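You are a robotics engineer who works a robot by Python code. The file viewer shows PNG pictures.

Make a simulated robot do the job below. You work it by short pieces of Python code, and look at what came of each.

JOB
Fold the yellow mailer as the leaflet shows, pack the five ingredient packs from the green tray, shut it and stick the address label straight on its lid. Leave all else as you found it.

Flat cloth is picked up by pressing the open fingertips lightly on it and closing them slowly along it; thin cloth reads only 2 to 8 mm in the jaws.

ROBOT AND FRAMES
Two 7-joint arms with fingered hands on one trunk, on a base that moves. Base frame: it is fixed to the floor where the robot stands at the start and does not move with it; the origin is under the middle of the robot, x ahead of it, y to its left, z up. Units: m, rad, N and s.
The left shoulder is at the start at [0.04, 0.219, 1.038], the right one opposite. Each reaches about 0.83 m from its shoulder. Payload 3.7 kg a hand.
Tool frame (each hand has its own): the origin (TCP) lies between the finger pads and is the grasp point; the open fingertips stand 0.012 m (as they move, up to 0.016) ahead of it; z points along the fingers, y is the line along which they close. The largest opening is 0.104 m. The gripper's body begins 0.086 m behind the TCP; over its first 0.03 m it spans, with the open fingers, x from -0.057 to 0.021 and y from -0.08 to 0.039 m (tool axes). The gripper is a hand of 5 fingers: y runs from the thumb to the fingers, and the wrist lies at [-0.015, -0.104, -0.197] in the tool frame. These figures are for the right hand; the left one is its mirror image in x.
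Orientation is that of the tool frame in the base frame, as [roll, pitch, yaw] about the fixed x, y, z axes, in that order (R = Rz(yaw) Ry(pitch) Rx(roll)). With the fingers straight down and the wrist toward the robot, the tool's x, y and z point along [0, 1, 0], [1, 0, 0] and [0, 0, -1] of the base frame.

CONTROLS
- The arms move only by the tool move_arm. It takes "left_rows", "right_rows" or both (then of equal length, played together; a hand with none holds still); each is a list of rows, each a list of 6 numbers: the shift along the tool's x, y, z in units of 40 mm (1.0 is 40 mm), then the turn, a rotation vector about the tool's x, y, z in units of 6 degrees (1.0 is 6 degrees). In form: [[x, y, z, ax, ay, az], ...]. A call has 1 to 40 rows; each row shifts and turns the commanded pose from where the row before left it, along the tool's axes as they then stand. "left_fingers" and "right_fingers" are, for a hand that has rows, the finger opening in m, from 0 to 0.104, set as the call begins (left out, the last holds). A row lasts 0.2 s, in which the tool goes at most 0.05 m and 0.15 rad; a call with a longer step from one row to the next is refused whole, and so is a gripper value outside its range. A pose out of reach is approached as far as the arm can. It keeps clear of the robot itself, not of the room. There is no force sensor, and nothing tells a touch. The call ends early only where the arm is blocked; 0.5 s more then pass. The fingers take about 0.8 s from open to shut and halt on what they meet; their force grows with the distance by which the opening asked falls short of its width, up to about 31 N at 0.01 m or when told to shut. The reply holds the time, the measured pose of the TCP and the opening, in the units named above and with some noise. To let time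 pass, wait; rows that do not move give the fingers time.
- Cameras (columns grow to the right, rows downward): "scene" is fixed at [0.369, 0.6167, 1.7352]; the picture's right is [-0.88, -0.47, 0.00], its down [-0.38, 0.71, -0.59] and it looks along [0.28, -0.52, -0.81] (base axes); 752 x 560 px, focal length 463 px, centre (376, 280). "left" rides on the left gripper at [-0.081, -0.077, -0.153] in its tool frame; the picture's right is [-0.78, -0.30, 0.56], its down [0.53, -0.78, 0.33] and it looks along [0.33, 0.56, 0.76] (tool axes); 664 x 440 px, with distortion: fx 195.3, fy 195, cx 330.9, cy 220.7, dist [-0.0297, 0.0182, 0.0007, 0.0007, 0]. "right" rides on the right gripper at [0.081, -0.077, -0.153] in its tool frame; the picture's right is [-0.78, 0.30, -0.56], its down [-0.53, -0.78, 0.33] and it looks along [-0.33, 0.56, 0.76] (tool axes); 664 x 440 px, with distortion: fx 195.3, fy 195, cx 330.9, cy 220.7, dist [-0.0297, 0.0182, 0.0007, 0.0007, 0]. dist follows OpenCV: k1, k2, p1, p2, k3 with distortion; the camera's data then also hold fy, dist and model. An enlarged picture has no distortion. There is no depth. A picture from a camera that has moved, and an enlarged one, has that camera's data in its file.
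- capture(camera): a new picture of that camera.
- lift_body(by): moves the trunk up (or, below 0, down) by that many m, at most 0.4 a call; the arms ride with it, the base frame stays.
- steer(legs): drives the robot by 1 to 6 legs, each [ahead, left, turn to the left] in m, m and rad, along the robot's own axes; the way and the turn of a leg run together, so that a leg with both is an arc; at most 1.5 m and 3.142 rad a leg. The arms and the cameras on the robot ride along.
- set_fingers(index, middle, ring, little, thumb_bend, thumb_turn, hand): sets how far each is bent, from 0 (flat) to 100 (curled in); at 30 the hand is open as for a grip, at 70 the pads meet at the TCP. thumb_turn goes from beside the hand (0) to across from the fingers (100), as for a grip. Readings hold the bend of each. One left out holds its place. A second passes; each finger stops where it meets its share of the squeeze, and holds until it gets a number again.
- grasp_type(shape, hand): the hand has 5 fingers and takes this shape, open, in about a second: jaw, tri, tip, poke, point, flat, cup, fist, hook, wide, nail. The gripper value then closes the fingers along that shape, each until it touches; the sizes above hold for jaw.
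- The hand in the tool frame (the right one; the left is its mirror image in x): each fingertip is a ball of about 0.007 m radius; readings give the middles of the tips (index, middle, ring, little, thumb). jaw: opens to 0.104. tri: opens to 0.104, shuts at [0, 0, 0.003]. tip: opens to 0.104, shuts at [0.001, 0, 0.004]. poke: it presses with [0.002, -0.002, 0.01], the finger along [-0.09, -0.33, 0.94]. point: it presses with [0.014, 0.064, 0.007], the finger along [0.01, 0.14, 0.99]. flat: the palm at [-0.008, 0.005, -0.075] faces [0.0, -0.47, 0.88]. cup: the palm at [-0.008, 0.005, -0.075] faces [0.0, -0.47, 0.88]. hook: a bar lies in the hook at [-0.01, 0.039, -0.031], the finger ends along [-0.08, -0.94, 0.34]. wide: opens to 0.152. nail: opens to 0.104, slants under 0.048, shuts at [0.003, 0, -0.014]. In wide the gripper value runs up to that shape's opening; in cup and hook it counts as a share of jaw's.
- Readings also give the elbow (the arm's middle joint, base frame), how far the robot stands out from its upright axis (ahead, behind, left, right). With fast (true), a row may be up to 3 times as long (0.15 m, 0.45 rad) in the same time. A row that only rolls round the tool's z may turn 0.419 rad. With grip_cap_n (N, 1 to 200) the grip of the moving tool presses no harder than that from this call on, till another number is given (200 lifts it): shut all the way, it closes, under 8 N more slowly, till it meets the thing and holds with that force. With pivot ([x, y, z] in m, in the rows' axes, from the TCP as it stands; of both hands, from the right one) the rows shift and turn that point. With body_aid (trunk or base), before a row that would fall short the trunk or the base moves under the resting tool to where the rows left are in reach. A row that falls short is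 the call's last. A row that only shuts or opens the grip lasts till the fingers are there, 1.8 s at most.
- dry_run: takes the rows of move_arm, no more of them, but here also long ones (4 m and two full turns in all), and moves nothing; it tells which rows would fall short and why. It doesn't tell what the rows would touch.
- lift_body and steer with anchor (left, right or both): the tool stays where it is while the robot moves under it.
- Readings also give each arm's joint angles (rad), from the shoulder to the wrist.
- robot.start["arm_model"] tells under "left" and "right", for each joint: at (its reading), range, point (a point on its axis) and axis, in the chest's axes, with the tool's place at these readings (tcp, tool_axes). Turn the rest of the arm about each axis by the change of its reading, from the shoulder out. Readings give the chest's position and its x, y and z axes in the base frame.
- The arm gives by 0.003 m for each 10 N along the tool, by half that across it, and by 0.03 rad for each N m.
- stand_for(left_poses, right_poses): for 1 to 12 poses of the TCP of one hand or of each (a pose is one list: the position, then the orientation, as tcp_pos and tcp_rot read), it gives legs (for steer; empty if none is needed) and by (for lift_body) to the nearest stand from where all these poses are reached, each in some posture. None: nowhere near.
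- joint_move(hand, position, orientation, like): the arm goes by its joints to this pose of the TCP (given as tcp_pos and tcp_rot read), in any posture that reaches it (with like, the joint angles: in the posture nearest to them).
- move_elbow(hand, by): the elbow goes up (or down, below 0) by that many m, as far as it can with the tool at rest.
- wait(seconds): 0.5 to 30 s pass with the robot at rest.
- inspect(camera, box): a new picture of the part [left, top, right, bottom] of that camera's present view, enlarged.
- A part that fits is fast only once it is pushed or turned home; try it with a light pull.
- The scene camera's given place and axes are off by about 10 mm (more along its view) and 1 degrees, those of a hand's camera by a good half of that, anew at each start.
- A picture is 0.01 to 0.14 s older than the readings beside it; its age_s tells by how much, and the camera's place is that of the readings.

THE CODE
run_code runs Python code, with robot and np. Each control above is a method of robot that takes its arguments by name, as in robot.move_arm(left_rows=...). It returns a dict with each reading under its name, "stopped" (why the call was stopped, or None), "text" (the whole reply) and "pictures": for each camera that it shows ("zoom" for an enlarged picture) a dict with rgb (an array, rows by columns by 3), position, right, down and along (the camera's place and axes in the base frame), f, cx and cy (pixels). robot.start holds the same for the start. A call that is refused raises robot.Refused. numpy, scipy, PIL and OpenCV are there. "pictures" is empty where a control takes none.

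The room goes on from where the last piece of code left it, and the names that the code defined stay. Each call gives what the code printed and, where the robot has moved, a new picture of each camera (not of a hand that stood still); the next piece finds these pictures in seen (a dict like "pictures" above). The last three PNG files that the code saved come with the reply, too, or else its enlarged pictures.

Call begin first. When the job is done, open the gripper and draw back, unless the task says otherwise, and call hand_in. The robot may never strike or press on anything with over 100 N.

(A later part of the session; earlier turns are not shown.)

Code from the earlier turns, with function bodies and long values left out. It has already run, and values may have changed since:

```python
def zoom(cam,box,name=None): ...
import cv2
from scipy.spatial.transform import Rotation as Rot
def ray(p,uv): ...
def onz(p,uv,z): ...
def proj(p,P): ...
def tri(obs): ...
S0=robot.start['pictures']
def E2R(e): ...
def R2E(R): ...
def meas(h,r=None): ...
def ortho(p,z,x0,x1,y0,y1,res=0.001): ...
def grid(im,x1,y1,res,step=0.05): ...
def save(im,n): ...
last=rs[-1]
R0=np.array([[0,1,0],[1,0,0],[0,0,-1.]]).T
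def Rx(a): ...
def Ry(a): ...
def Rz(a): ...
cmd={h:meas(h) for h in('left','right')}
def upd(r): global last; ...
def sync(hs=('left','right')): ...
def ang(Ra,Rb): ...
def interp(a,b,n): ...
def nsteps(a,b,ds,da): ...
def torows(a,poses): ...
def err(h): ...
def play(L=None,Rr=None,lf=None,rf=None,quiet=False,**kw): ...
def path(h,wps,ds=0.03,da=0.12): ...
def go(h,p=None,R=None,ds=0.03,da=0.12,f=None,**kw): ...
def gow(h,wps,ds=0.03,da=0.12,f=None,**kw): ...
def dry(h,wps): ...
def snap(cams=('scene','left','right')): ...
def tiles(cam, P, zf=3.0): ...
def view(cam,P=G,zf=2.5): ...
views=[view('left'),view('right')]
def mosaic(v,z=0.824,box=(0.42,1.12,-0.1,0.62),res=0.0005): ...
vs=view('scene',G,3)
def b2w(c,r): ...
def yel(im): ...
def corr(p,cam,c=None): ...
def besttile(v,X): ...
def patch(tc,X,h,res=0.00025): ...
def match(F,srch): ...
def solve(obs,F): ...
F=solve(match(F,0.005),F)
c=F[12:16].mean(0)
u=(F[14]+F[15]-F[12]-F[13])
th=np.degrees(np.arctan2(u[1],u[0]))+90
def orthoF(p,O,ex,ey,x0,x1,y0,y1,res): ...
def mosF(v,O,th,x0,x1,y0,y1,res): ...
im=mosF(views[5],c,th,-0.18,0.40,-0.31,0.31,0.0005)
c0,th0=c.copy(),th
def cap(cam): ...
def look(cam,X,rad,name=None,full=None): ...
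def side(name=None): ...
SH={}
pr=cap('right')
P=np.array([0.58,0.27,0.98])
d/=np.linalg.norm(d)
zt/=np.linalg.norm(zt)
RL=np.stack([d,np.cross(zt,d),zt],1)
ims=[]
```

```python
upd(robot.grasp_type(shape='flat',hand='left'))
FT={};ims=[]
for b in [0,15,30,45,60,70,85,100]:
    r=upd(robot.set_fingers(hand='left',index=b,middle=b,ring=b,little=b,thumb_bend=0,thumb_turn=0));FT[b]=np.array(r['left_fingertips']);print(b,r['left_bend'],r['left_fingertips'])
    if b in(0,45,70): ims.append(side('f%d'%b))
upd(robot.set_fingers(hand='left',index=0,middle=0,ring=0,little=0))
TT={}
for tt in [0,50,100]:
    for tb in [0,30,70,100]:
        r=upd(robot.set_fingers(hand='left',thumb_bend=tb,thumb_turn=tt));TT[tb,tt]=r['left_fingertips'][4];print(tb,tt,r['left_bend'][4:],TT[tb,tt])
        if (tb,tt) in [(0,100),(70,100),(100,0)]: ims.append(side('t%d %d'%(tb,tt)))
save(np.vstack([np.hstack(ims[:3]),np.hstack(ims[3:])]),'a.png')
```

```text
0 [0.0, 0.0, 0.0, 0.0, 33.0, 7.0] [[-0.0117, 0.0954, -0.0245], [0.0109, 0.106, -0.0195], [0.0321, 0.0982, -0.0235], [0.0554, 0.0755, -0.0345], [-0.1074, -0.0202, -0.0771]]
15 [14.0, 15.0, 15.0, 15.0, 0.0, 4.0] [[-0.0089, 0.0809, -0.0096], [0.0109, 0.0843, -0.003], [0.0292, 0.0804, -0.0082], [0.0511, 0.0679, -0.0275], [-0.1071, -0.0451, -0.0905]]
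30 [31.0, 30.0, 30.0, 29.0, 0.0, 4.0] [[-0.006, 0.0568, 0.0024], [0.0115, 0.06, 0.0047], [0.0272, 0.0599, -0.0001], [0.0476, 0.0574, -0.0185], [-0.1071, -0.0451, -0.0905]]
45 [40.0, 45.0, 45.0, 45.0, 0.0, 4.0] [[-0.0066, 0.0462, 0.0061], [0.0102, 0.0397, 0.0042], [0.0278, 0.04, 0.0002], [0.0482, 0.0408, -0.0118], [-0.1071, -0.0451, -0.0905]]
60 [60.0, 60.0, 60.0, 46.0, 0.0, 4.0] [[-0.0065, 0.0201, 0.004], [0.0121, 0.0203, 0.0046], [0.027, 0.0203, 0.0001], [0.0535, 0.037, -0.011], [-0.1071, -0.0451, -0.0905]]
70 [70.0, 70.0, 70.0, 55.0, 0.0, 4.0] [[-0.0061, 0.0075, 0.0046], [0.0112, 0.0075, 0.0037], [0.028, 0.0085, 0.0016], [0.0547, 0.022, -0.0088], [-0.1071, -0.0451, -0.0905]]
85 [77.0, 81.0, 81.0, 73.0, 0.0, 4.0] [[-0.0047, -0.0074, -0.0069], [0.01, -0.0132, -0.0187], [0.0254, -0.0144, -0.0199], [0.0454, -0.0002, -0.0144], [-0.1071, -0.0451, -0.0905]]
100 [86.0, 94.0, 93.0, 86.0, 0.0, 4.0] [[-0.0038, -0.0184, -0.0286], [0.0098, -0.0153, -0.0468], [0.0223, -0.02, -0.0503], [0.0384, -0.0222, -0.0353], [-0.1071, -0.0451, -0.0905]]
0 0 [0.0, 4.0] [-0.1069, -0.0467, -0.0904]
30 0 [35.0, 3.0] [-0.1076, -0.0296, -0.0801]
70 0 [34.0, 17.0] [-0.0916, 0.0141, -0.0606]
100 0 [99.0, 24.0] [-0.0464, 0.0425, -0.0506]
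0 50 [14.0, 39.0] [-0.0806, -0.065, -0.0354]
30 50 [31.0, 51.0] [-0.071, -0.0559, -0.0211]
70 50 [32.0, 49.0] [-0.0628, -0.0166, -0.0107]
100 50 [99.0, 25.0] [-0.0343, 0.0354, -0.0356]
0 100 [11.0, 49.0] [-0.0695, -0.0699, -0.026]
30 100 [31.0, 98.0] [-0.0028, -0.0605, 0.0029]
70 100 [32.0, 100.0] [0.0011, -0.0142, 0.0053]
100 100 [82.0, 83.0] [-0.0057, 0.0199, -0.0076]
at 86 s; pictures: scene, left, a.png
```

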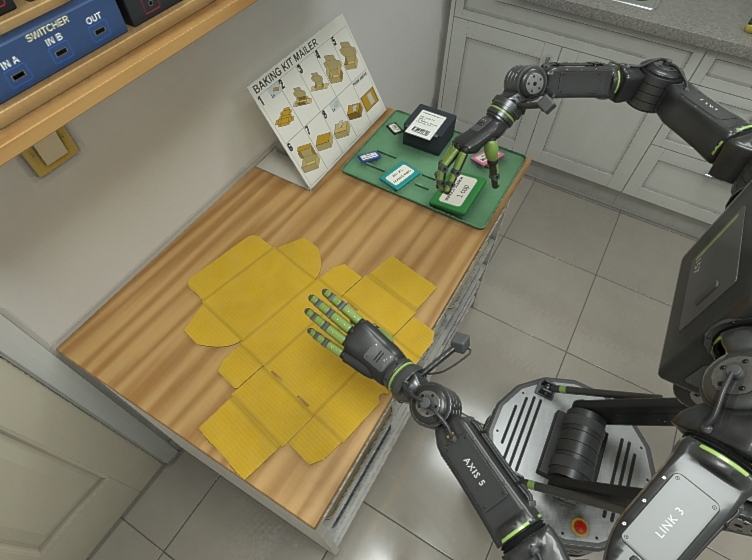

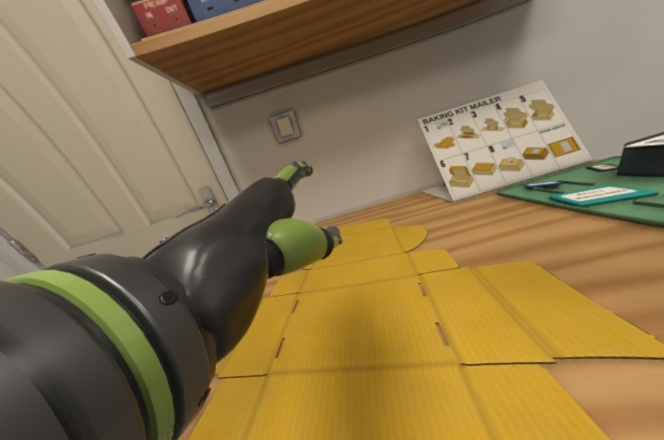

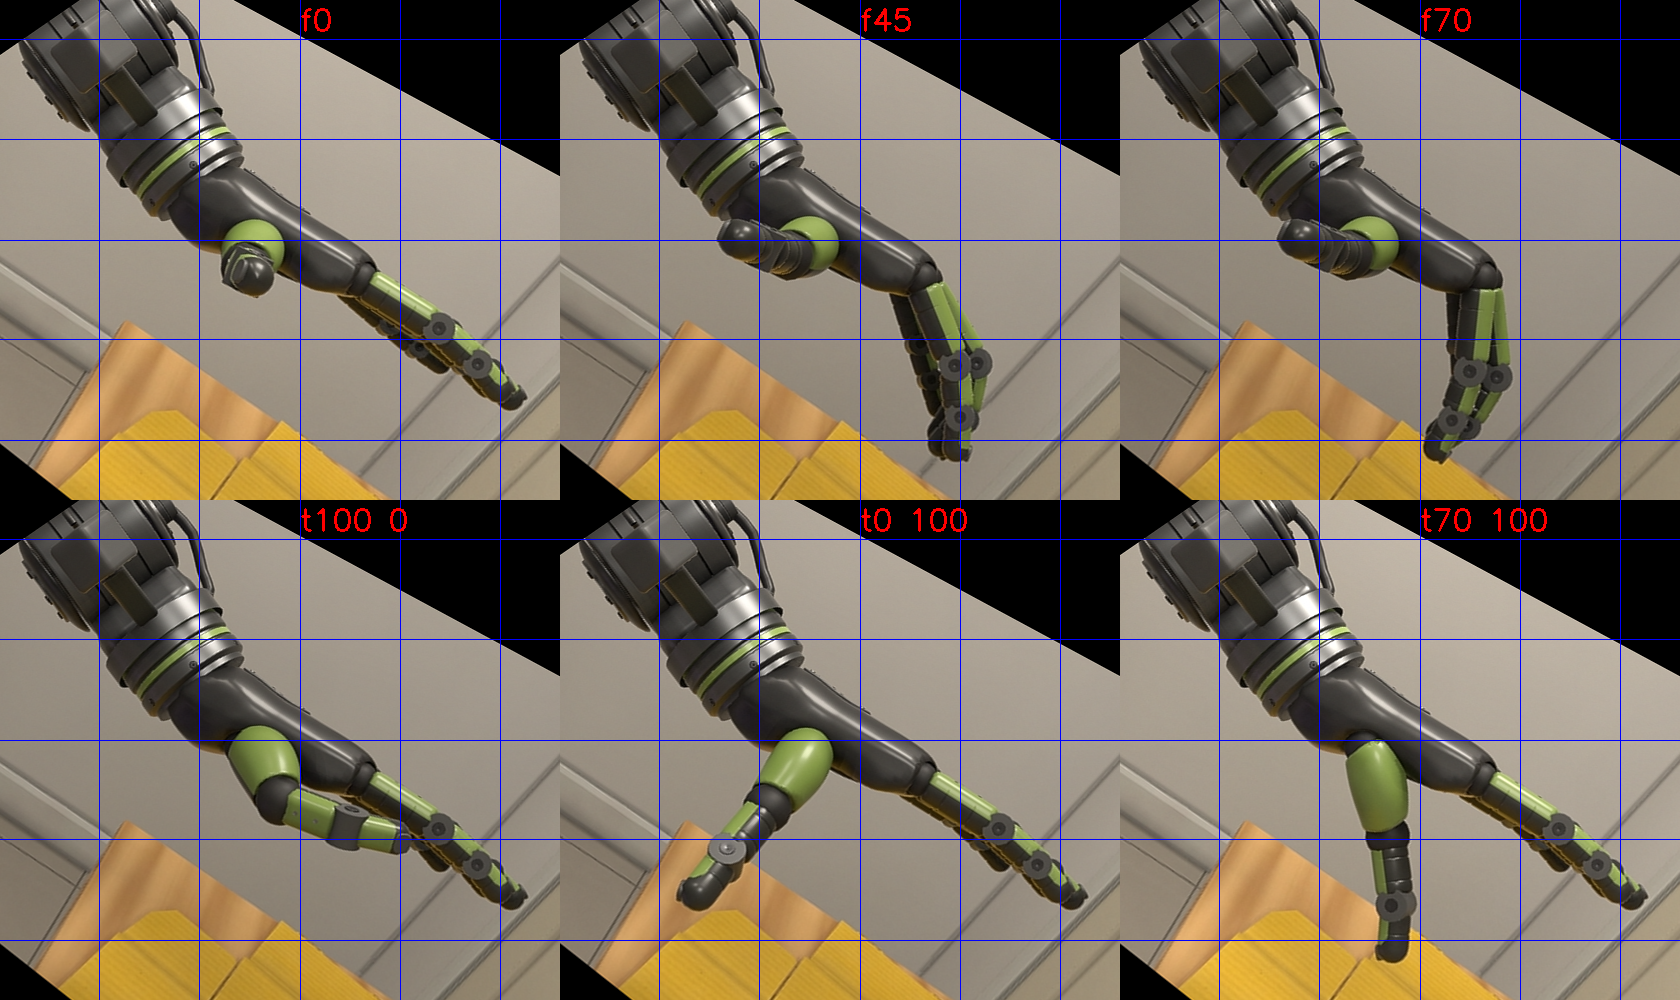

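```python
# ---------- box model (flat coordinates u ahead, v left; z=0 is the inner face of the base)
def mir(P): return [(u,-v) for u,v in P]
earF=[(-0.081,0.118),(-0.081,0.187),(-0.084,0.190),(-0.141,0.190),(-0.153,0.165),(-0.156,0.118)]
earB=[(0.0795,0.118),(0.0795,0.187),(0.083,0.190),(0.140,0.190),(0.152,0.165),(0.155,0.118)]
dust=[(0.160,0.110),(0.163,0.124),(0.176,0.146),(0.198,0.166),(0.223,0.182),(0.276,0.182),(0.300,0.110)]
sw=[(-0.078,0.1205),(-0.078,0.2025),(0.078,0.2025),(0.078,0.1205)]
st=[(-0.074,0.2025),(-0.074,0.2085),(0.074,0.2085),(0.074,0.2025)]
iw=[(-0.074,0.2085),(-0.071,0.288),(0.071,0.288),(0.074,0.2085)]
PAN={'base':(None,None,None,[(-0.0765,-0.1205),(-0.0765,0.1205),(0.0765,0.1205),(0.0765,-0.1205)]),
'fw':('base',(-0.0765,0),(0,1),[(-0.0765,-0.118),(-0.0765,0.118),(-0.158,0.118),(-0.158,-0.118)]),
'bw':('base',(0.0765,0),(0,-1),[(0.0765,-0.118),(0.0765,0.118),(0.1575,0.118),(0.1575,-0.118)]),
'efl':('fw',(0,0.118),(1,0),earF),'efr':('fw',(0,-0.118),(-1,0),mir(earF)),
'ebl':('bw',(0,0.118),(1,0),earB),'ebr':('bw',(0,-0.118),(-1,0),mir(earB)),
'lid':('bw',(0.1575,0),(0,-1),[(0.1575,-0.11),(0.1575,0.11),(0.308,0.11),(0.308,-0.11)]),
'dl':('lid',(0,0.11),(1,0),dust),'dr':('lid',(0,-0.11),(-1,0),mir(dust)),
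'tuck':('lid',(0.308,0),(0,-1),[(0.308,-0.105),(0.308,0.105),(0.364,0.105),(0.378,0.099),(0.3835,0.085),(0.3835,-0.085),(0.378,-0.099),(0.364,-0.105)]),
'sl':('base',(0,0.1205),(1,0),sw),'sr':('base',(0,-0.1205),(-1,0),mir(sw)),
'tl':('sl',(0,0.2025),(1,0),st),'tr':('sr',(0,-0.2025),(-1,0),mir(st)),
'il':('tl',(0,0.2085),(1,0),iw),'ir':('tr',(0,-0.2085),(-1,0),mir(iw))}
ZB=0.8231
BX=dict(x=c0[0],y=c0[1],z=ZB,th=th0,roll=0,pitch=0,**{k:0. for k in PAN if k!='base'})
def boxT(B=None,**kw):
    B={**(B or BX),**kw};T={'base':(Rz(B['th'])@Ry(B['pitch'])@Rx(B['roll']),np.array([B['x'],B['y'],B['z']]))}
    for k,(par,pt,ax,poly) in PAN.items():
        if par is None: continue
        Rp,tp=T[par];Rh=Rot.from_rotvec(np.radians(B[k])*np.array([ax[0],ax[1],0.])).as_matrix();q=np.array([pt[0],pt[1],0.])
        T[k]=(Rp@Rh,tp+Rp@(q-Rh@q))
    return T
def bp(k,u,v,w=0,B=None,**kw):
    R,t=boxT(B,**kw)[k];return R@np.array([u,v,w],float)+t
def polys(B=None,**kw):
    T=boxT(B,**kw);return {k:np.array([T[k][0]@np.array([u,v,0])+T[k][1] for u,v in PAN[k][3]]) for k in PAN}
def overlay(p,B=None,name=None,sc=1,col=(255,0,0),only=None,**kw):
    im=cv2.resize(p['rgb'],None,fx=sc,fy=sc,interpolation=cv2.INTER_CUBIC)
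    for k,P in polys(B,**kw).items():
        if only and k not in only: continue
        Q=np.concatenate([np.linspace(P[i],P[(i+1)%len(P)],6) for i in range(len(P))])
        if (((Q-p['position'])@p['along'])<0.02).any(): continue
        cv2.polylines(im,[(((proj(p,Q)+0.5)*sc-0.5)*16).astype(np.int32)],True,col,1,cv2.LINE_AA,4)
    if name: save(im,name)
    return im
# ---------- arm model
AM=robot.start['arm_model']
def fk(h,q):
    m=AM[h];R=np.eye(3);t=np.zeros(3);ax=[];pt=[]
    for i in range(7):
        a=np.array(m['axis'][i]);a=a/np.linalg.norm(a);p=np.array(m['point'][i]);ax.append(R@a);pt.append(R@p+t)
        d=q[i]-m['at'][i];K=np.array([[0,-a[2],a[1]],[a[2],0,-a[0]],[-a[1],a[0],0]]);Ri=np.eye(3)+np.sin(d)*K+(1-np.cos(d))*K@K
        t=t+R@(p-Ri@p);R=R@Ri
    return R@np.array(m['tcp'])+t,R@np.array(m['tool_axes']).T,np.array(ax),np.array(pt)
def chest(r=None):
    r=r or last;return np.array(r['chest position']),np.array(r['chest axes']).T
def ik(h,p,R,q0=None,ch=None,it=60):
    cp,cR=ch or chest();p=cR.T@(np.array(p)-cp);R=cR.T@R
    lo,hi=np.array(AM[h]['range']).T;q=np.array(last[h+'_joint angles'] if q0 is None else q0,float);mid=(lo+hi)/2;hw=(hi-lo)/2
    for k in range(it):
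        pp,RR,ax,pt=fk(h,q);e=np.r_[p-pp,0.2*Rot.from_matrix(R@RR.T).as_rotvec()]
        J=np.vstack([np.cross(ax,pp-pt).T,0.2*ax.T]);n=np.linalg.norm(e)
        if n<3e-4 and k>6: break
        Ji=J.T@np.linalg.inv(J@J.T+np.eye(6)*(1e-5+0.02*n*n+0.002*n))
        s=(q-mid)/hw;dq=Ji@e-(np.eye(7)-Ji@J)@(0.3*s**7)
        dq*=min(1,0.3/np.abs(dq).max());q=np.clip(q+dq,lo,hi)
    return q,n,np.min(np.minimum(q-lo,hi-q)),cR@pt[3]+cp
for h in('left','right'):
    p,R,_,_=fk(h,last[h+'_joint angles']);cp,cR=chest();print(cR@p+cp,meas(h)[0],np.degrees(ang(cR@R,meas(h)[1])))
ps=corr(S0['scene'],'scene')
for n,uv in dict(nearL=(315,528),farL=(56,349),nearR=(532,160),farR=(389,108),leaf1=(310,190),leaf2=(257,166),tray1=(482,229),tray2=(342,170)).items(): print(n,onz(ps,uv,0.821))
for v in [views[9],views[10],views[8]]:
    pass
pl=corr(seen['left'],'left');print(tri([(corr(views[10]['full'],'left'),(213,88)),(pl,(133,55))]))
overlay(ps,name='a.png',sc=2);
```

```text
[0.5787 0.2701 0.9803] [0.58   0.2704 0.98  ] 0.21715594617828243
[ 0.5197 -0.0999  1.0497] [ 0.5204 -0.1004  1.0486] 0.1704810717788193
nearL [0.496  0.5768 0.821 ]
farL [1.177 0.558 0.821]
nearR [ 0.463  -0.5312  0.821 ]
farR [ 0.946 -0.55   0.821]
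leaf1 [ 0.9632 -0.1146  0.821 ]
leaf2 [ 1.1513 -0.1224  0.821 ]
tray1 [ 0.4934 -0.2106  0.821 ]
tray2 [ 0.9274 -0.2265  0.821 ]
(array([0.9451, 0.5552, 1.3608]), [0.0038108571683424524, 0.0038108571683426948])
at 86 s; pictures: a.png
```

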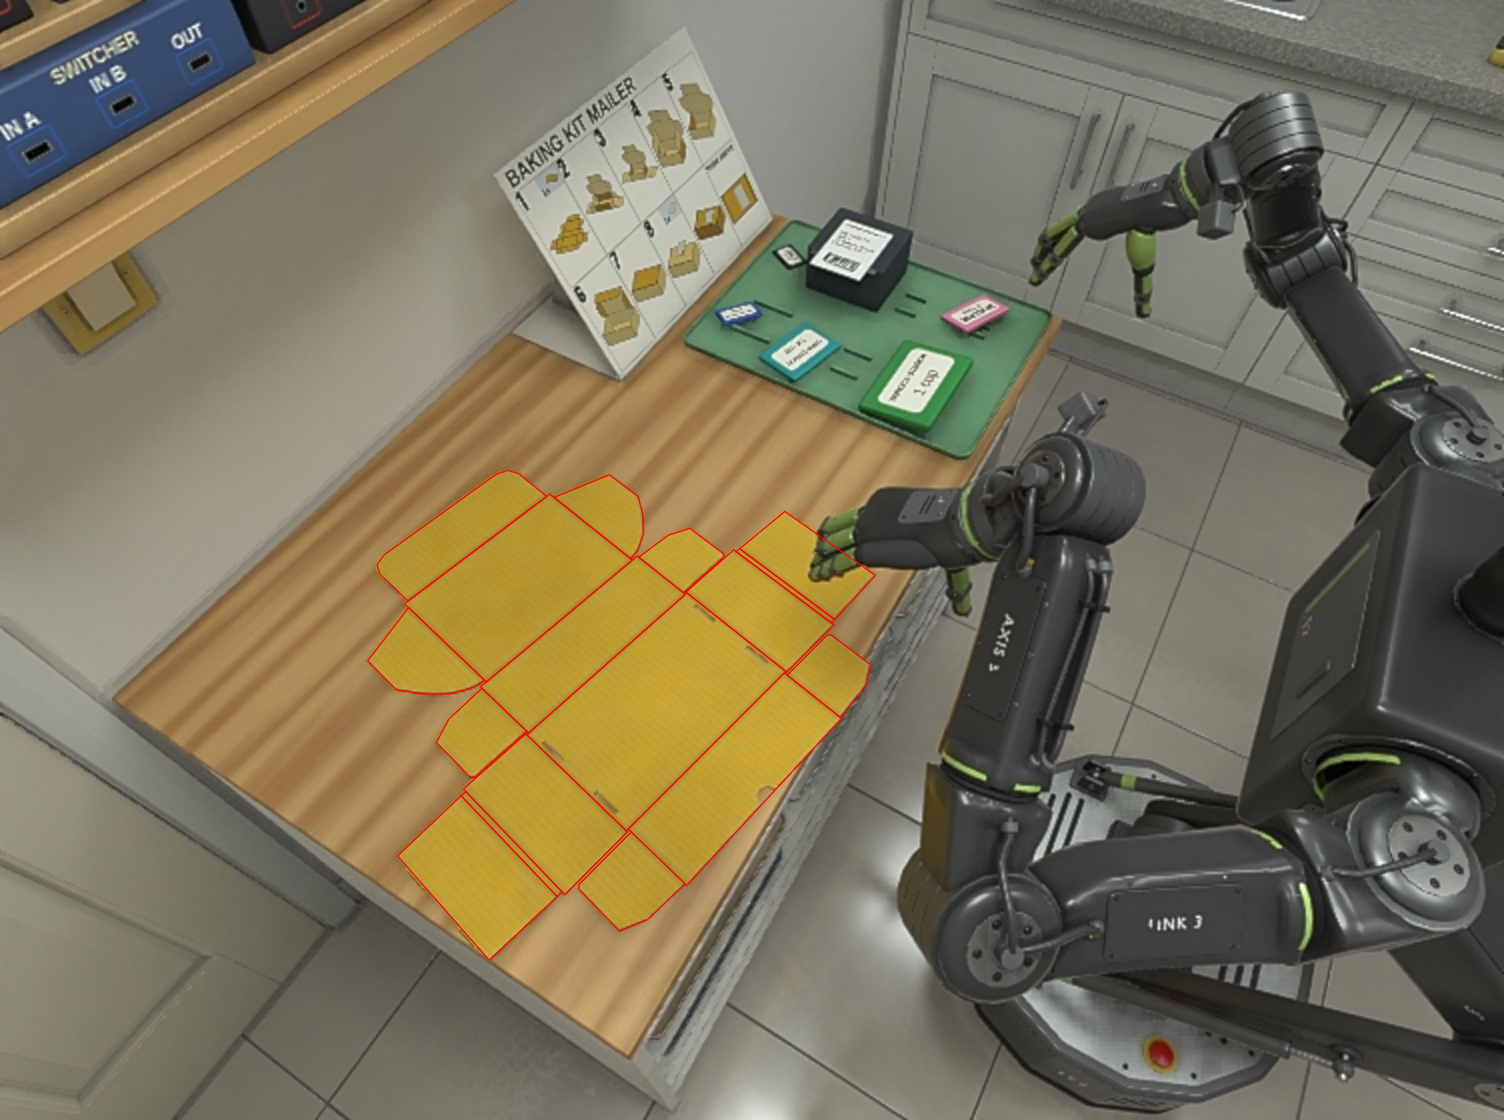

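```python
go('right',[0.62,-0.33,1.02],Rz(5)@Ry(-40)@Rx(0)@R0)
pr=cap('right')
cs=[(246,87),(341,13),(387,110),(310,189)]
save(pr['rgb'],'b.png')
```

```text
right [ 0.6199 -0.3329  1.018 ] err mm [-0.1 -2.9 -2. ] deg [ 0.3 -0.1 -0. ] w 0.1038
at 89 s; pictures: scene, right, left, b.png
```

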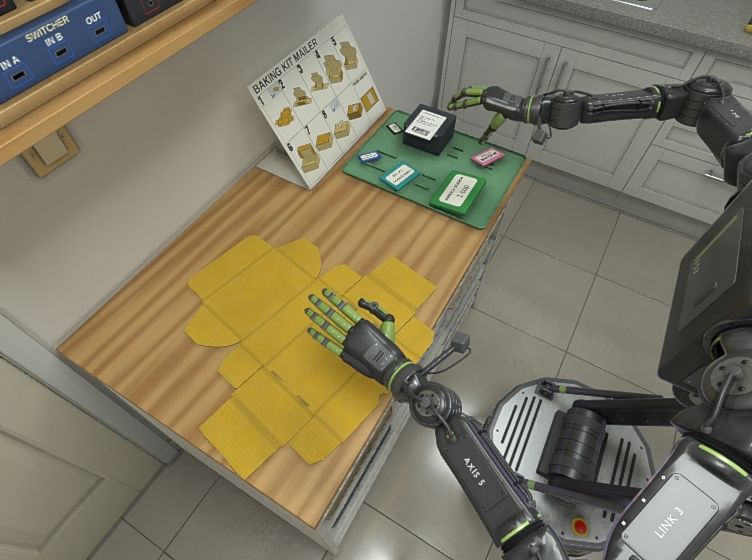

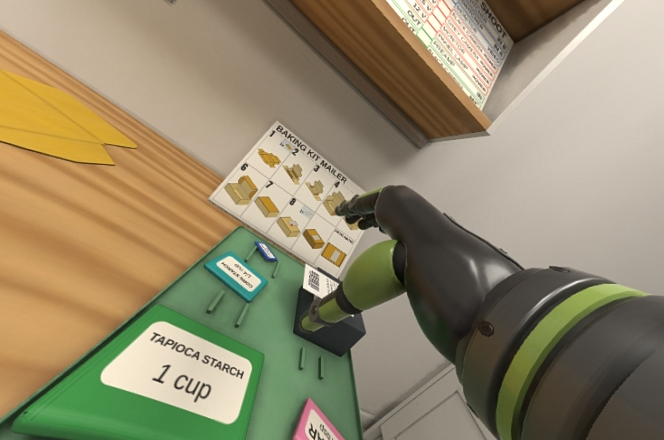

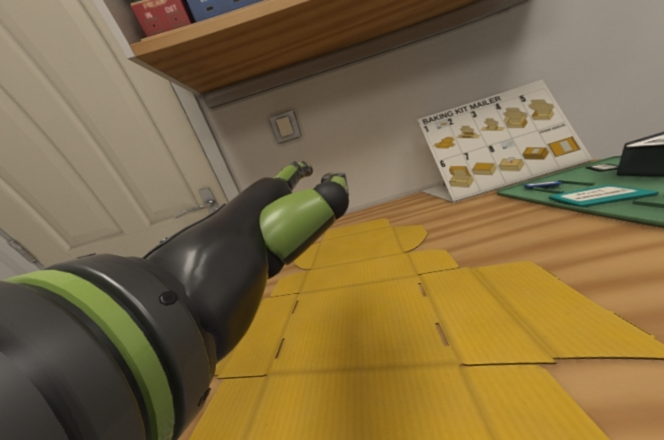

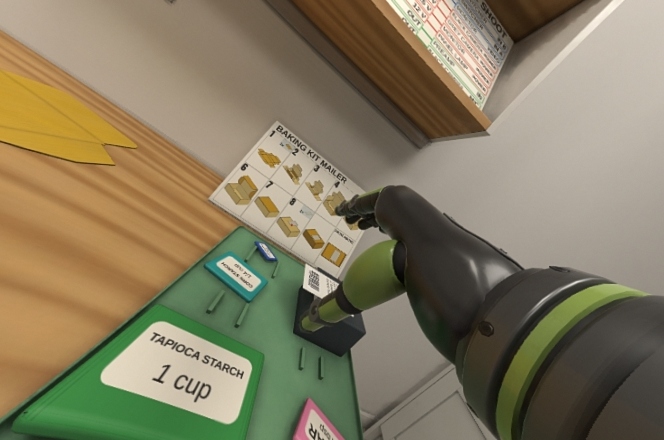

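```python
A=tri([(ps,(310,189)),(pr,(208,199))]);Bq=tri([(ps,(246,87)),(pr,(278,121))]);print(A,Bq)
A=A[0];Bq=Bq[0];ex=(Bq-A)/np.linalg.norm(Bq-A);ey=Rz(-1.7)[:,1];ey=ey-ex*(ex@ey)
GL=np.array([A+ex*a-ey*b for a in np.linspace(0,0.28,6) for b in np.linspace(0,0.42,8)])
def mosP(v,O,ex,ey,x0,x1,y0,y1,res):
    im,_=orthoF(corr(v['full'],v['cam']),O,ex,ey,x0,x1,y0,y1,res)
    for t in v['tiles']:
        o,m=orthoF(corr(t,v['cam']),O,ex,ey,x0,x1,y0,y1,res);im[m]=o[m]
    return im
save(mosP(tiles('right',GL,6),A,ex,ey,-0.01,0.3,-0.45,0.01,0.0003),'a.png')
save(mosP(tiles('scene',GL,6),A,ex,ey,-0.01,0.3,-0.45,0.01,0.0003),'b.png')
```

```text
(array([ 0.9611, -0.1128,  0.8265]), [0.0005174797662646937, 0.0005174797662645778]) (array([ 1.1116, -0.1189,  1.0875]), [0.0019039824433528538, 0.0019039824433531324])
at 89 s; pictures: a.png, b.png
```

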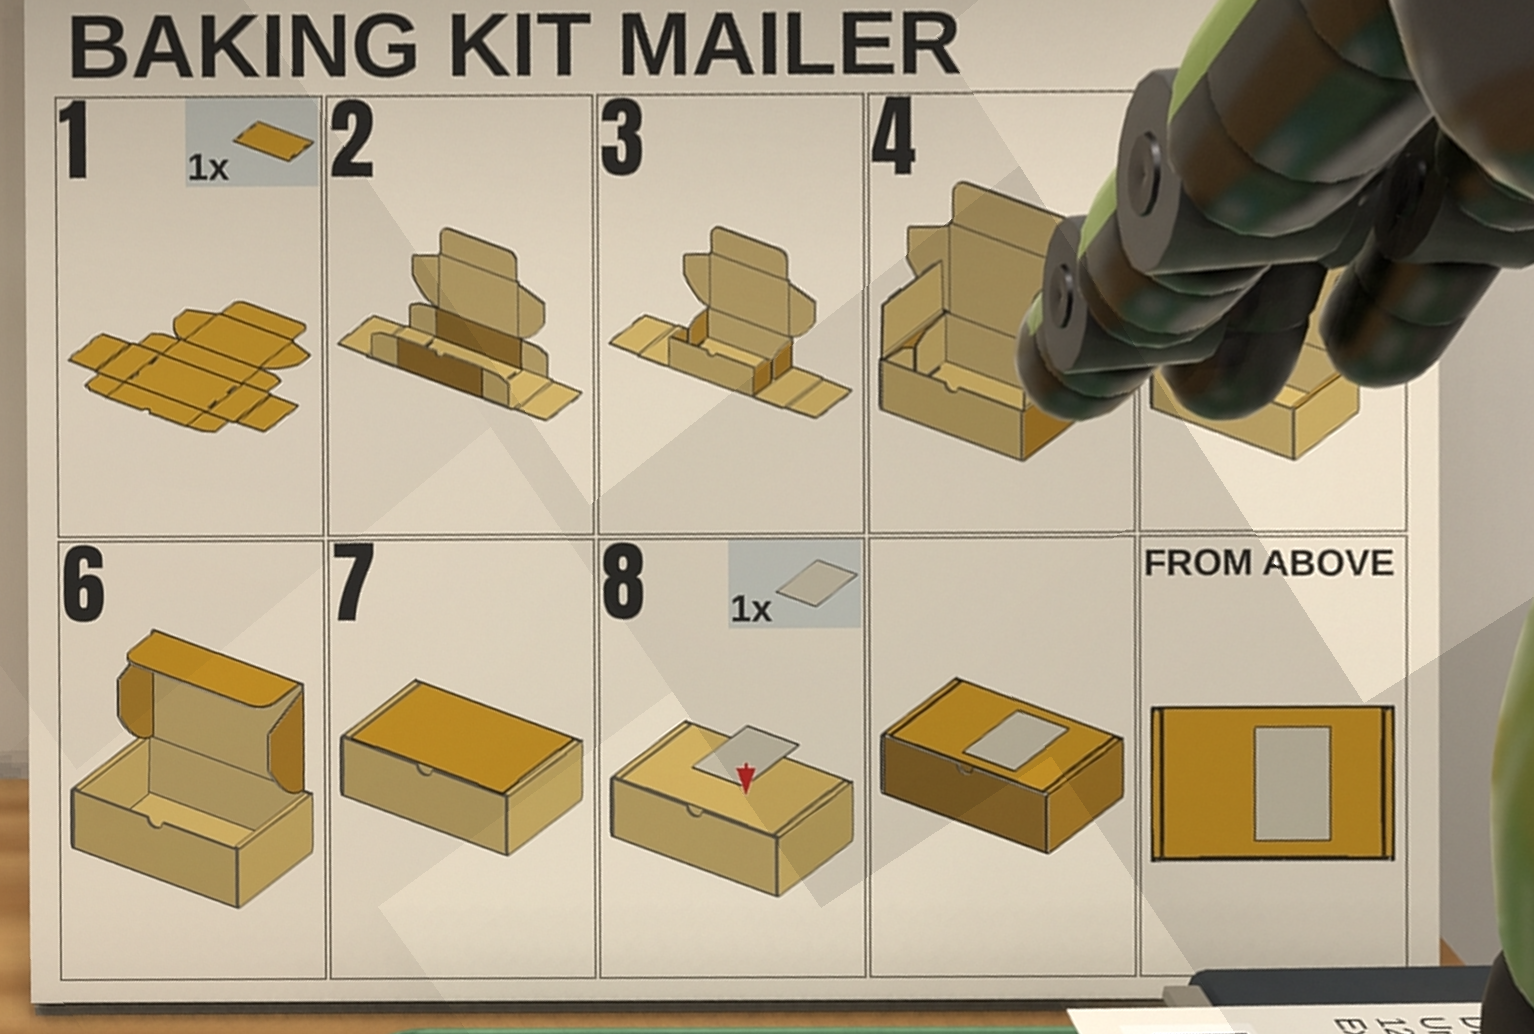

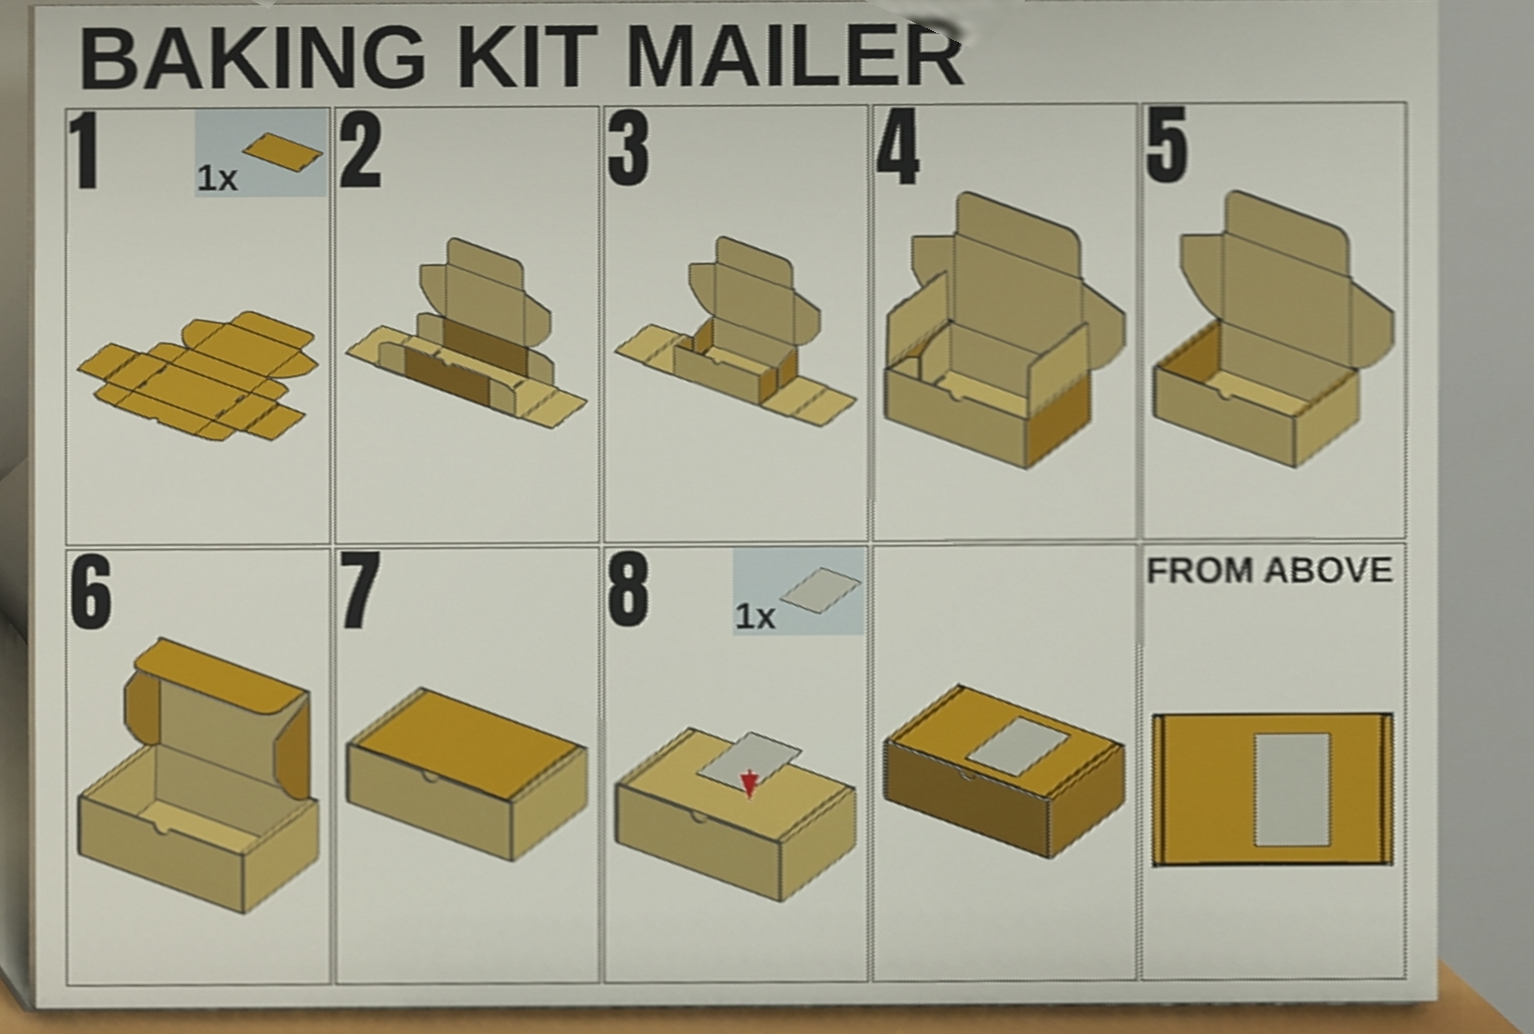

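```python
MCP=np.array([[-0.010,0.030,-0.080],[0.009,0.033,-0.081],[0.026,0.027,-0.082],[0.041,0.018,-0.086]])
def handpts(h,tips=None):
    # spheres (tool frame): x,y,z,r,tag
    tips=np.array(last[h+'_fingertips'] if tips is None else tips,float).copy()
    s=1 if h=='left' else -1
    tips[:,0]*=s;S=[]
    def seg(a,b,r0,r1,n,tag):
        for t in np.linspace(0,1,n): S.append([*(np.array(a)*(1-t)+np.array(b)*t),r0*(1-t)+r1*t,tag])
    def knee(a,b,l1,l2,out):
        d=b-a;L=np.linalg.norm(d);d=d/L
        if L>=l1+l2: return a+d*L*l1/(l1+l2)
        x=(l1*l1-l2*l2+L*L)/(2*L);y=np.sqrt(max(l1*l1-x*x,0));n=out-d*(out@d);return a+d*x+n/np.linalg.norm(n)*y
    for i in range(4):
        l1,l2=[(0.046,0.041),(0.049,0.046),(0.046,0.043),(0.040,0.038)][i]
        d=tips[i]-MCP[i];out=np.array([0,d[2],-d[1]]);k=knee(MCP[i],tips[i],l1,l2,out)
        seg(MCP[i],k,0.010,0.009,6,10+i);seg(k,k+(tips[i]-k)*0.8,0.009,0.0075,5,10+i);S.append([*tips[i],0.007,i])
    cm=np.array([-0.004,-0.026,-0.100]);k=knee(cm,tips[4],0.048,0.059,np.array([-0.3,-1,0.1]))
    seg(cm,k+(cm-k)*0.25,0.016,0.015,4,14);seg(k,k+(tips[4]-k)*0.85,0.011,0.0085,7,14);S.append([*tips[4],0.008,4])
    for i,x in enumerate([-0.004,0.009,0.023,0.036]): seg([x,-0.045,-0.120],MCP[i]+[0,-0.008,-0.004],0.018,0.014,7,20)
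    seg([0.015,-0.064,-0.142],[0.015,-0.104,-0.197],0.036,0.046,4,21)
    seg([-0.085,-0.084,-0.163],[-0.085,-0.084,-0.163],0.024,0.024,1,22);seg([-0.085,-0.084,-0.163],[-0.015,-0.075,-0.15],0.008,0.008,5,22)
    S=np.array(S);S[:,0]*=s;return S
def wsph(S,pose): 
    W=S.copy();W[:,:3]=S[:,:3]@pose[1].T+pose[0];return W
def d_poly(P,poly):
    # P n x 3 in panel coordinates; distance to a flat convex polygon at z=-0.001
    poly=np.array(poly);a=poly;b=np.roll(poly,-1,0);e=b-a
    q=P[:,None,:2]-a[None];t=np.clip((q*e).sum(2)/(e*e).sum(1),0,1);d=np.linalg.norm(q-t[...,None]*e,axis=2).min(1)
    cr=e[None,:,0]*q[...,1]-e[None,:,1]*q[...,0];ins=(cr>=0).all(1)|(cr<=0).all(1);d[ins]=0
    return np.sqrt(d*d+(P[:,2]+0.001)**2)-0.001
TZ=0.8208;TR=Rz(-1.7);TO=np.array([0.496,0.577,0])
def d_table(P):
    q=(P-TO)@TR;lo=np.array([0,-1.11,0]);hi=np.array([0.68,0,TZ]);d=np.maximum(lo-q,q-hi)
    return np.linalg.norm(np.maximum(d,0),axis=1)+np.minimum(d.max(1),0)
def clear(W,B=None,T=None,**kw):
    T=T or boxT(B,**kw);out={}
    for k in PAN:
        R,t=T[k];d=d_poly((W[:,:3]-t)@R,PAN[k][3])-W[:,3];i=d.argmin();out[k]=(d[i],int(W[i,4]))
    d=d_table(W[:,:3])-W[:,3];i=d.argmin();out['table']=(d[i],int(W[i,4]))
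    return out
def fmt(c,lim=0.008): return ' '.join('%s:%.1f(%d)'%(k,v[0]*1000,v[1]) for k,v in c.items() if v[0]<lim)
def d_hh(A,B_): 
    d=np.linalg.norm(A[:,None,:3]-B_[None,:,:3],axis=2)-A[:,None,3]-B_[None,:,3];i,j=np.unravel_index(d.argmin(),d.shape);return round(d[i,j]*1000,1),int(A[i,4]),int(B_[j,4])
def drawhand(im,p,W,sc=1,col=(0,255,255)):
    uv=proj(p,W[:,:3]);dep=(W[:,:3]-p['position'])@p['along']
    for (u,v),z,r in zip(uv,dep,W[:,3]):
        if z>0.03: cv2.circle(im,(int((u+.5)*sc),int((v+.5)*sc)),max(1,int(r/z*p['f']*sc)),col,1,cv2.LINE_AA)
    return im
upd(robot.grasp_type(shape='jaw',hand='left'))
go('right',[0.42,-0.2,1.05],Rz(20)@Ry(-25)@R0)
go('left',[0.45,0.2,1.05],Rz(-10)@Ry(-25)@R0)
z=look('scene',meas('left')[0]+[-0.05,0,0.05],0.16);save(drawhand(z['rgb'].copy(),z,wsph(handpts('left'),meas('left'))),'a.png')
r=upd(robot.steer(legs=[[0.05,0.2,-0.03]]));print(r['text']);sync()
```

```text
right [ 0.424  -0.2039  1.0518] err mm [ 4.  -3.9  1.8] deg [ 0.1 -0.2  0. ] w 0.1038
left [0.4505 0.1992 1.0469] err mm [ 0.5 -0.8 -3.1] deg [ 0.4 -0.1 -0.2] w 0.0966
time: 98.1
left_tcp_pos: [0.5096, 0.3915, 1.0456]
left_tcp_rot: [2.707, -0.003, 1.365]
left_grip_width: 0.0966
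left_shape: jaw
left_bend: [31.0, 30.0, 30.0, 34.0, 30.0, 97.0]
left_fingertips: [[-0.0062, 0.0592, 0.0023], [0.01, 0.0593, 0.0042], [0.0286, 0.0601, 0.0015], [0.0434, 0.0544, -0.0167], [-0.0004, -0.0588, 0.002]]
left_joint angles: [1.058, 1.192, -1.021, 2.478, 0.552, -1.223, 1.134]
left_elbow: [0.2256, 0.703, 1.1312]
right_tcp_pos: [0.4706, -0.013, 1.0526]
right_tcp_rot: [2.711, 0.0, 1.894]
right_grip_width: 0.1038
right_shape: jaw
right_bend: [30.0, 30.0, 30.0, 30.0, 30.0, 97.0]
right_fingertips: [[0.0059, 0.0585, 0.0038], [-0.0109, 0.0586, 0.0047], [-0.0285, 0.0592, 0.0005], [-0.0427, 0.0577, -0.0194], [-0.0003, -0.0587, 0.0019]]
right_joint angles: [1.262, 1.421, -1.244, 2.51, 0.695, -0.883, 1.042]
right_elbow: [0.146, -0.3312, 1.1743]
trunk travel left (down, up): [-0.424, 0.047]
robot x, y, heading: [0.0532, 0.2025, -0.027]
stands out: [0.52, 0.326, 0.582, 0.588]
chest position: [0.0548, 0.2062, 1.1855]
chest axes: [[0.9996, -0.0266, -0.0024], [0.0266, 0.9996, -0.006], [0.0026, 0.006, 1.0]]
at 98 s; pictures: scene, right, left, a.png
```

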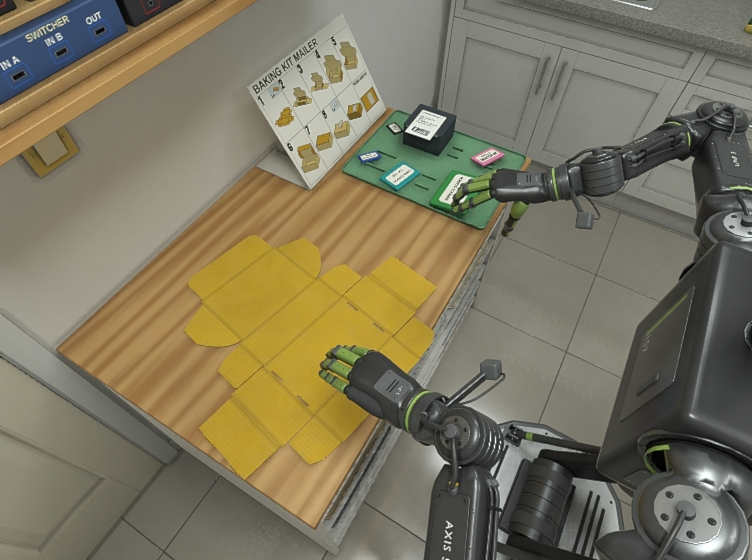

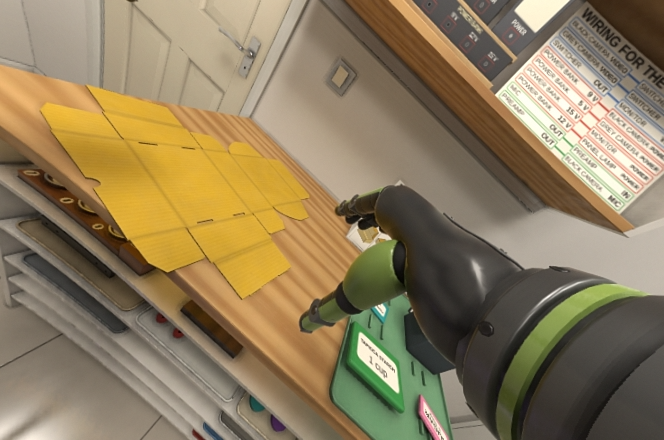

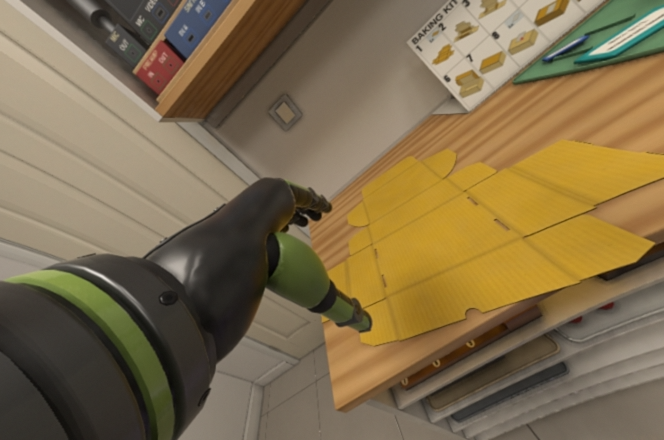

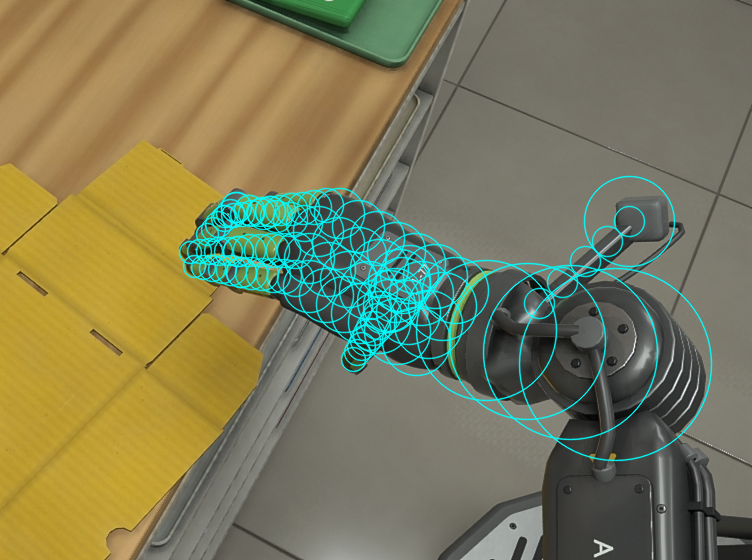

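```python
def gop(h,p=None,R=None,n=1,**kw):
    p=cmd[h][0] if p is None else p;R=cmd[h][1] if R is None else R
    q=kw.pop('quiet',False)
    ok=go(h,p,R,quiet=True,**kw)
    for i in range(n):
        if not ok: return ok
        e=err(h)
        if np.linalg.norm(e[0])>0.015: print('big error',e);return False
        sync(h);ok=go(h,p,R,quiet=(i<n-1) or q)
    return ok
a=overlay(look('right',bp('base',0,0),0.2));b=overlay(look('left',bp('base',0,0),0.2));save(np.hstack([a,b]),'a.png')
for yaw in(-45,-70,-90,-103):
  for pit in (0,-15):
    R=Rz(yaw)@Ry(pit)@R0
    for P in ([0.655,0.277,0.834],[0.60,0.27,0.834]):
        q,n,m,el=ik('left',P,R,it=150);print(yaw,pit,P,round(n,4),round(m,2),q.round(2),el.round(2))
```

```text
-45 0 [0.655, 0.277, 0.834] 0.0 0.89 [ 1.18  0.49 -1.41  1.24  1.26 -0.79 -0.02] [0.37 0.55 1.08]
-45 0 [0.6, 0.27, 0.834] 0.0 0.99 [ 1.13  0.6  -1.41  1.52  1.07 -0.83  0.22] [0.35 0.58 1.07]
-45 -15 [0.655, 0.277, 0.834] 0.0 0.96 [ 1.2   0.62 -1.6   1.38  1.23 -0.37  0.1 ] [0.35 0.59 1.09]
-45 -15 [0.6, 0.27, 0.834] 0.0 0.88 [ 1.08  0.72 -1.49  1.63  0.86 -0.48  0.4 ] [0.33 0.61 1.07]
-70 0 [0.655, 0.277, 0.834] 0.0001 0.81 [ 1.23  0.41 -1.42  0.98  1.76 -0.91 -0.82] [0.38 0.53 1.09]
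-70 0 [0.6, 0.27, 0.834] 0.0001 0.96 [ 1.21  0.56 -1.48  1.32  1.63 -0.82 -0.57] [0.37 0.57 1.09]
-70 -15 [0.655, 0.277, 0.834] 0.0001 0.79 [ 1.14  0.51 -1.39  1.03  2.08 -0.75 -1.12] [0.36 0.56 1.07]
-70 -15 [0.6, 0.27, 0.834] 0.0001 0.86 [ 1.17  0.66 -1.54  1.36  2.01 -0.57 -0.93] [0.35 0.6  1.08]
-90 0 [0.655, 0.277, 0.834] 0.0 0.59 [ 1.26  0.25 -1.39  0.63  1.94 -1.18 -1.36] [0.4  0.48 1.09]
-90 0 [0.6, 0.27, 0.834] 0.0001 0.86 [ 1.23  0.46 -1.47  1.1   1.89 -1.03 -1.1 ] [0.38 0.54 1.09]
-90 -15 [0.655, 0.277, 0.834] 0.0001 0.47 [ 1.19  0.27 -1.28  0.5   2.17 -1.23 -1.61] [0.39 0.48 1.07]
-90 -15 [0.6, 0.27, 0.834] 0.0001 0.69 [ 1.14  0.52 -1.39  1.04  2.18 -1.   -1.39] [0.36 0.56 1.07]
-103 0 [0.655, 0.277, 0.834] 0.0044 0.32 [ 1.23  0.09 -1.    0.36  1.6  -1.45 -1.65] [0.41 0.39 1.11]
-103 0 [0.6, 0.27, 0.834] 0.0002 0.77 [ 1.25  0.37 -1.47  0.93  1.98 -1.2  -1.39] [0.39 0.51 1.09]
-103 -15 [0.655, 0.277, 0.834] 0.02 0.3 [ 1.17  0.15 -0.91  0.33  1.78 -1.5  -1.77] [0.4  0.41 1.1 ]
-103 -15 [0.6, 0.27, 0.834] 0.0001 0.66 [ 1.17  0.37 -1.36  0.77  2.2  -1.28 -1.63] [0.38 0.51 1.07]
at 102 s; pictures: a.png
```

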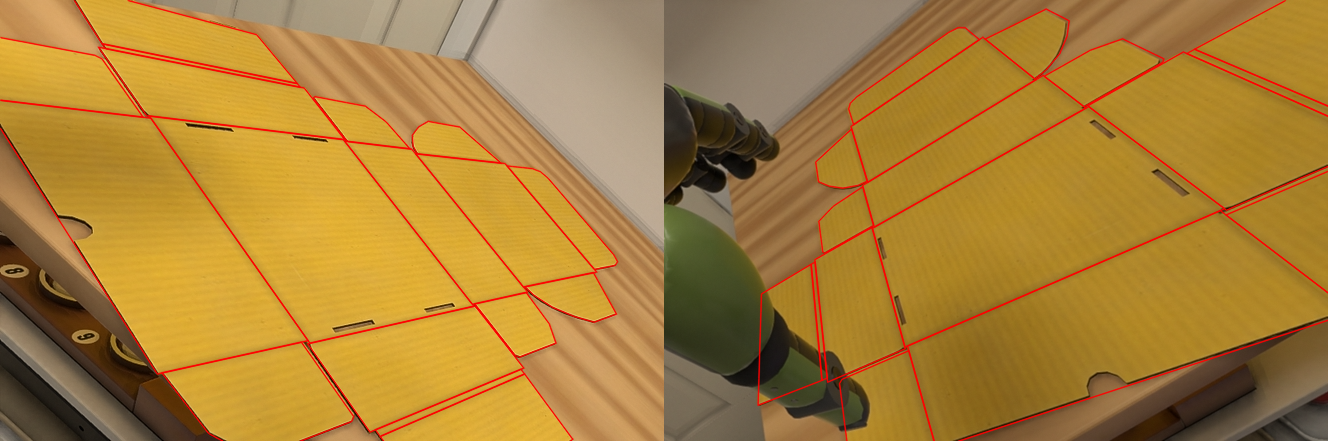

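```python
RH=Rz(-85)@R0
P=bp('base',0.0,0.0)
go('left',[0.58,0.33,1.0],Rz(-50)@Ry(-10)@R0)
gop('left',P+[0,0,0.03],RH)
def tipsw(h): p,R=meas(h);return np.array(last[h+'_fingertips'])@R.T+p
def step(h,d,n,show=True):
    for i in range(n):
        go(h,cmd[h][0]+np.array(d),None,quiet=True);e=err(h)
        if show: print(cmd[h][0],(e[0]*1000).round(1),e[1].round(2),(tipsw(h)[:,2]*1000).round(1))
go('left',P+[0,0,0.017])
step('left',[0,0,-0.0015],7)
```

```text
left [0.5805 0.3252 0.9999] err mm [ 0.5 -4.8 -0.1] deg [ 0.2 -0.1 -0. ] w 0.0966
left [0.6543 0.2785 0.8526] err mm [-1.   1.9 -0.5] deg [0.1 0.1 0. ] w 0.0966
left [0.654  0.2787 0.8419] err mm [-1.3  2.1  1.8] deg [0.  0.  0.3] w 0.0966
[0.6553 0.2766 0.8386] [-1.3  1.   1.9] [0.09 0.01 0.16] [838.1 836.2 838.9 857.1 838.6]
[0.6553 0.2766 0.8371] [-0.8  1.8  0.6] [0.15 0.01 0.21] [835.2 833.3 836.  854.3 835.9]
[0.6553 0.2766 0.8356] [-1.2  2.6  1.6] [0.15 0.01 0.21] [834.7 832.8 835.5 853.8 835.4]
[0.6553 0.2766 0.8341] [-2.1  1.2  2. ] [0.15 0.01 0.21] [833.6 831.7 834.4 852.7 834.3]
[0.6553 0.2766 0.8326] [-0.7  2.1  2.5] [0.09 0.01 0.21] [832.7 830.8 833.5 851.7 833.2]
[0.6553 0.2766 0.8311] [0.2 2.2 4.2] [-0.14 -0.13 -0.02] [833.1 831.5 834.  852.2 833.1]
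[0.6553 0.2766 0.8296] [0.8 2.2 4.3] [-0.36 -0.26  0.04] [832.  829.7 832.9 851.1 831.5]
at 116 s; pictures: scene, right, left
```

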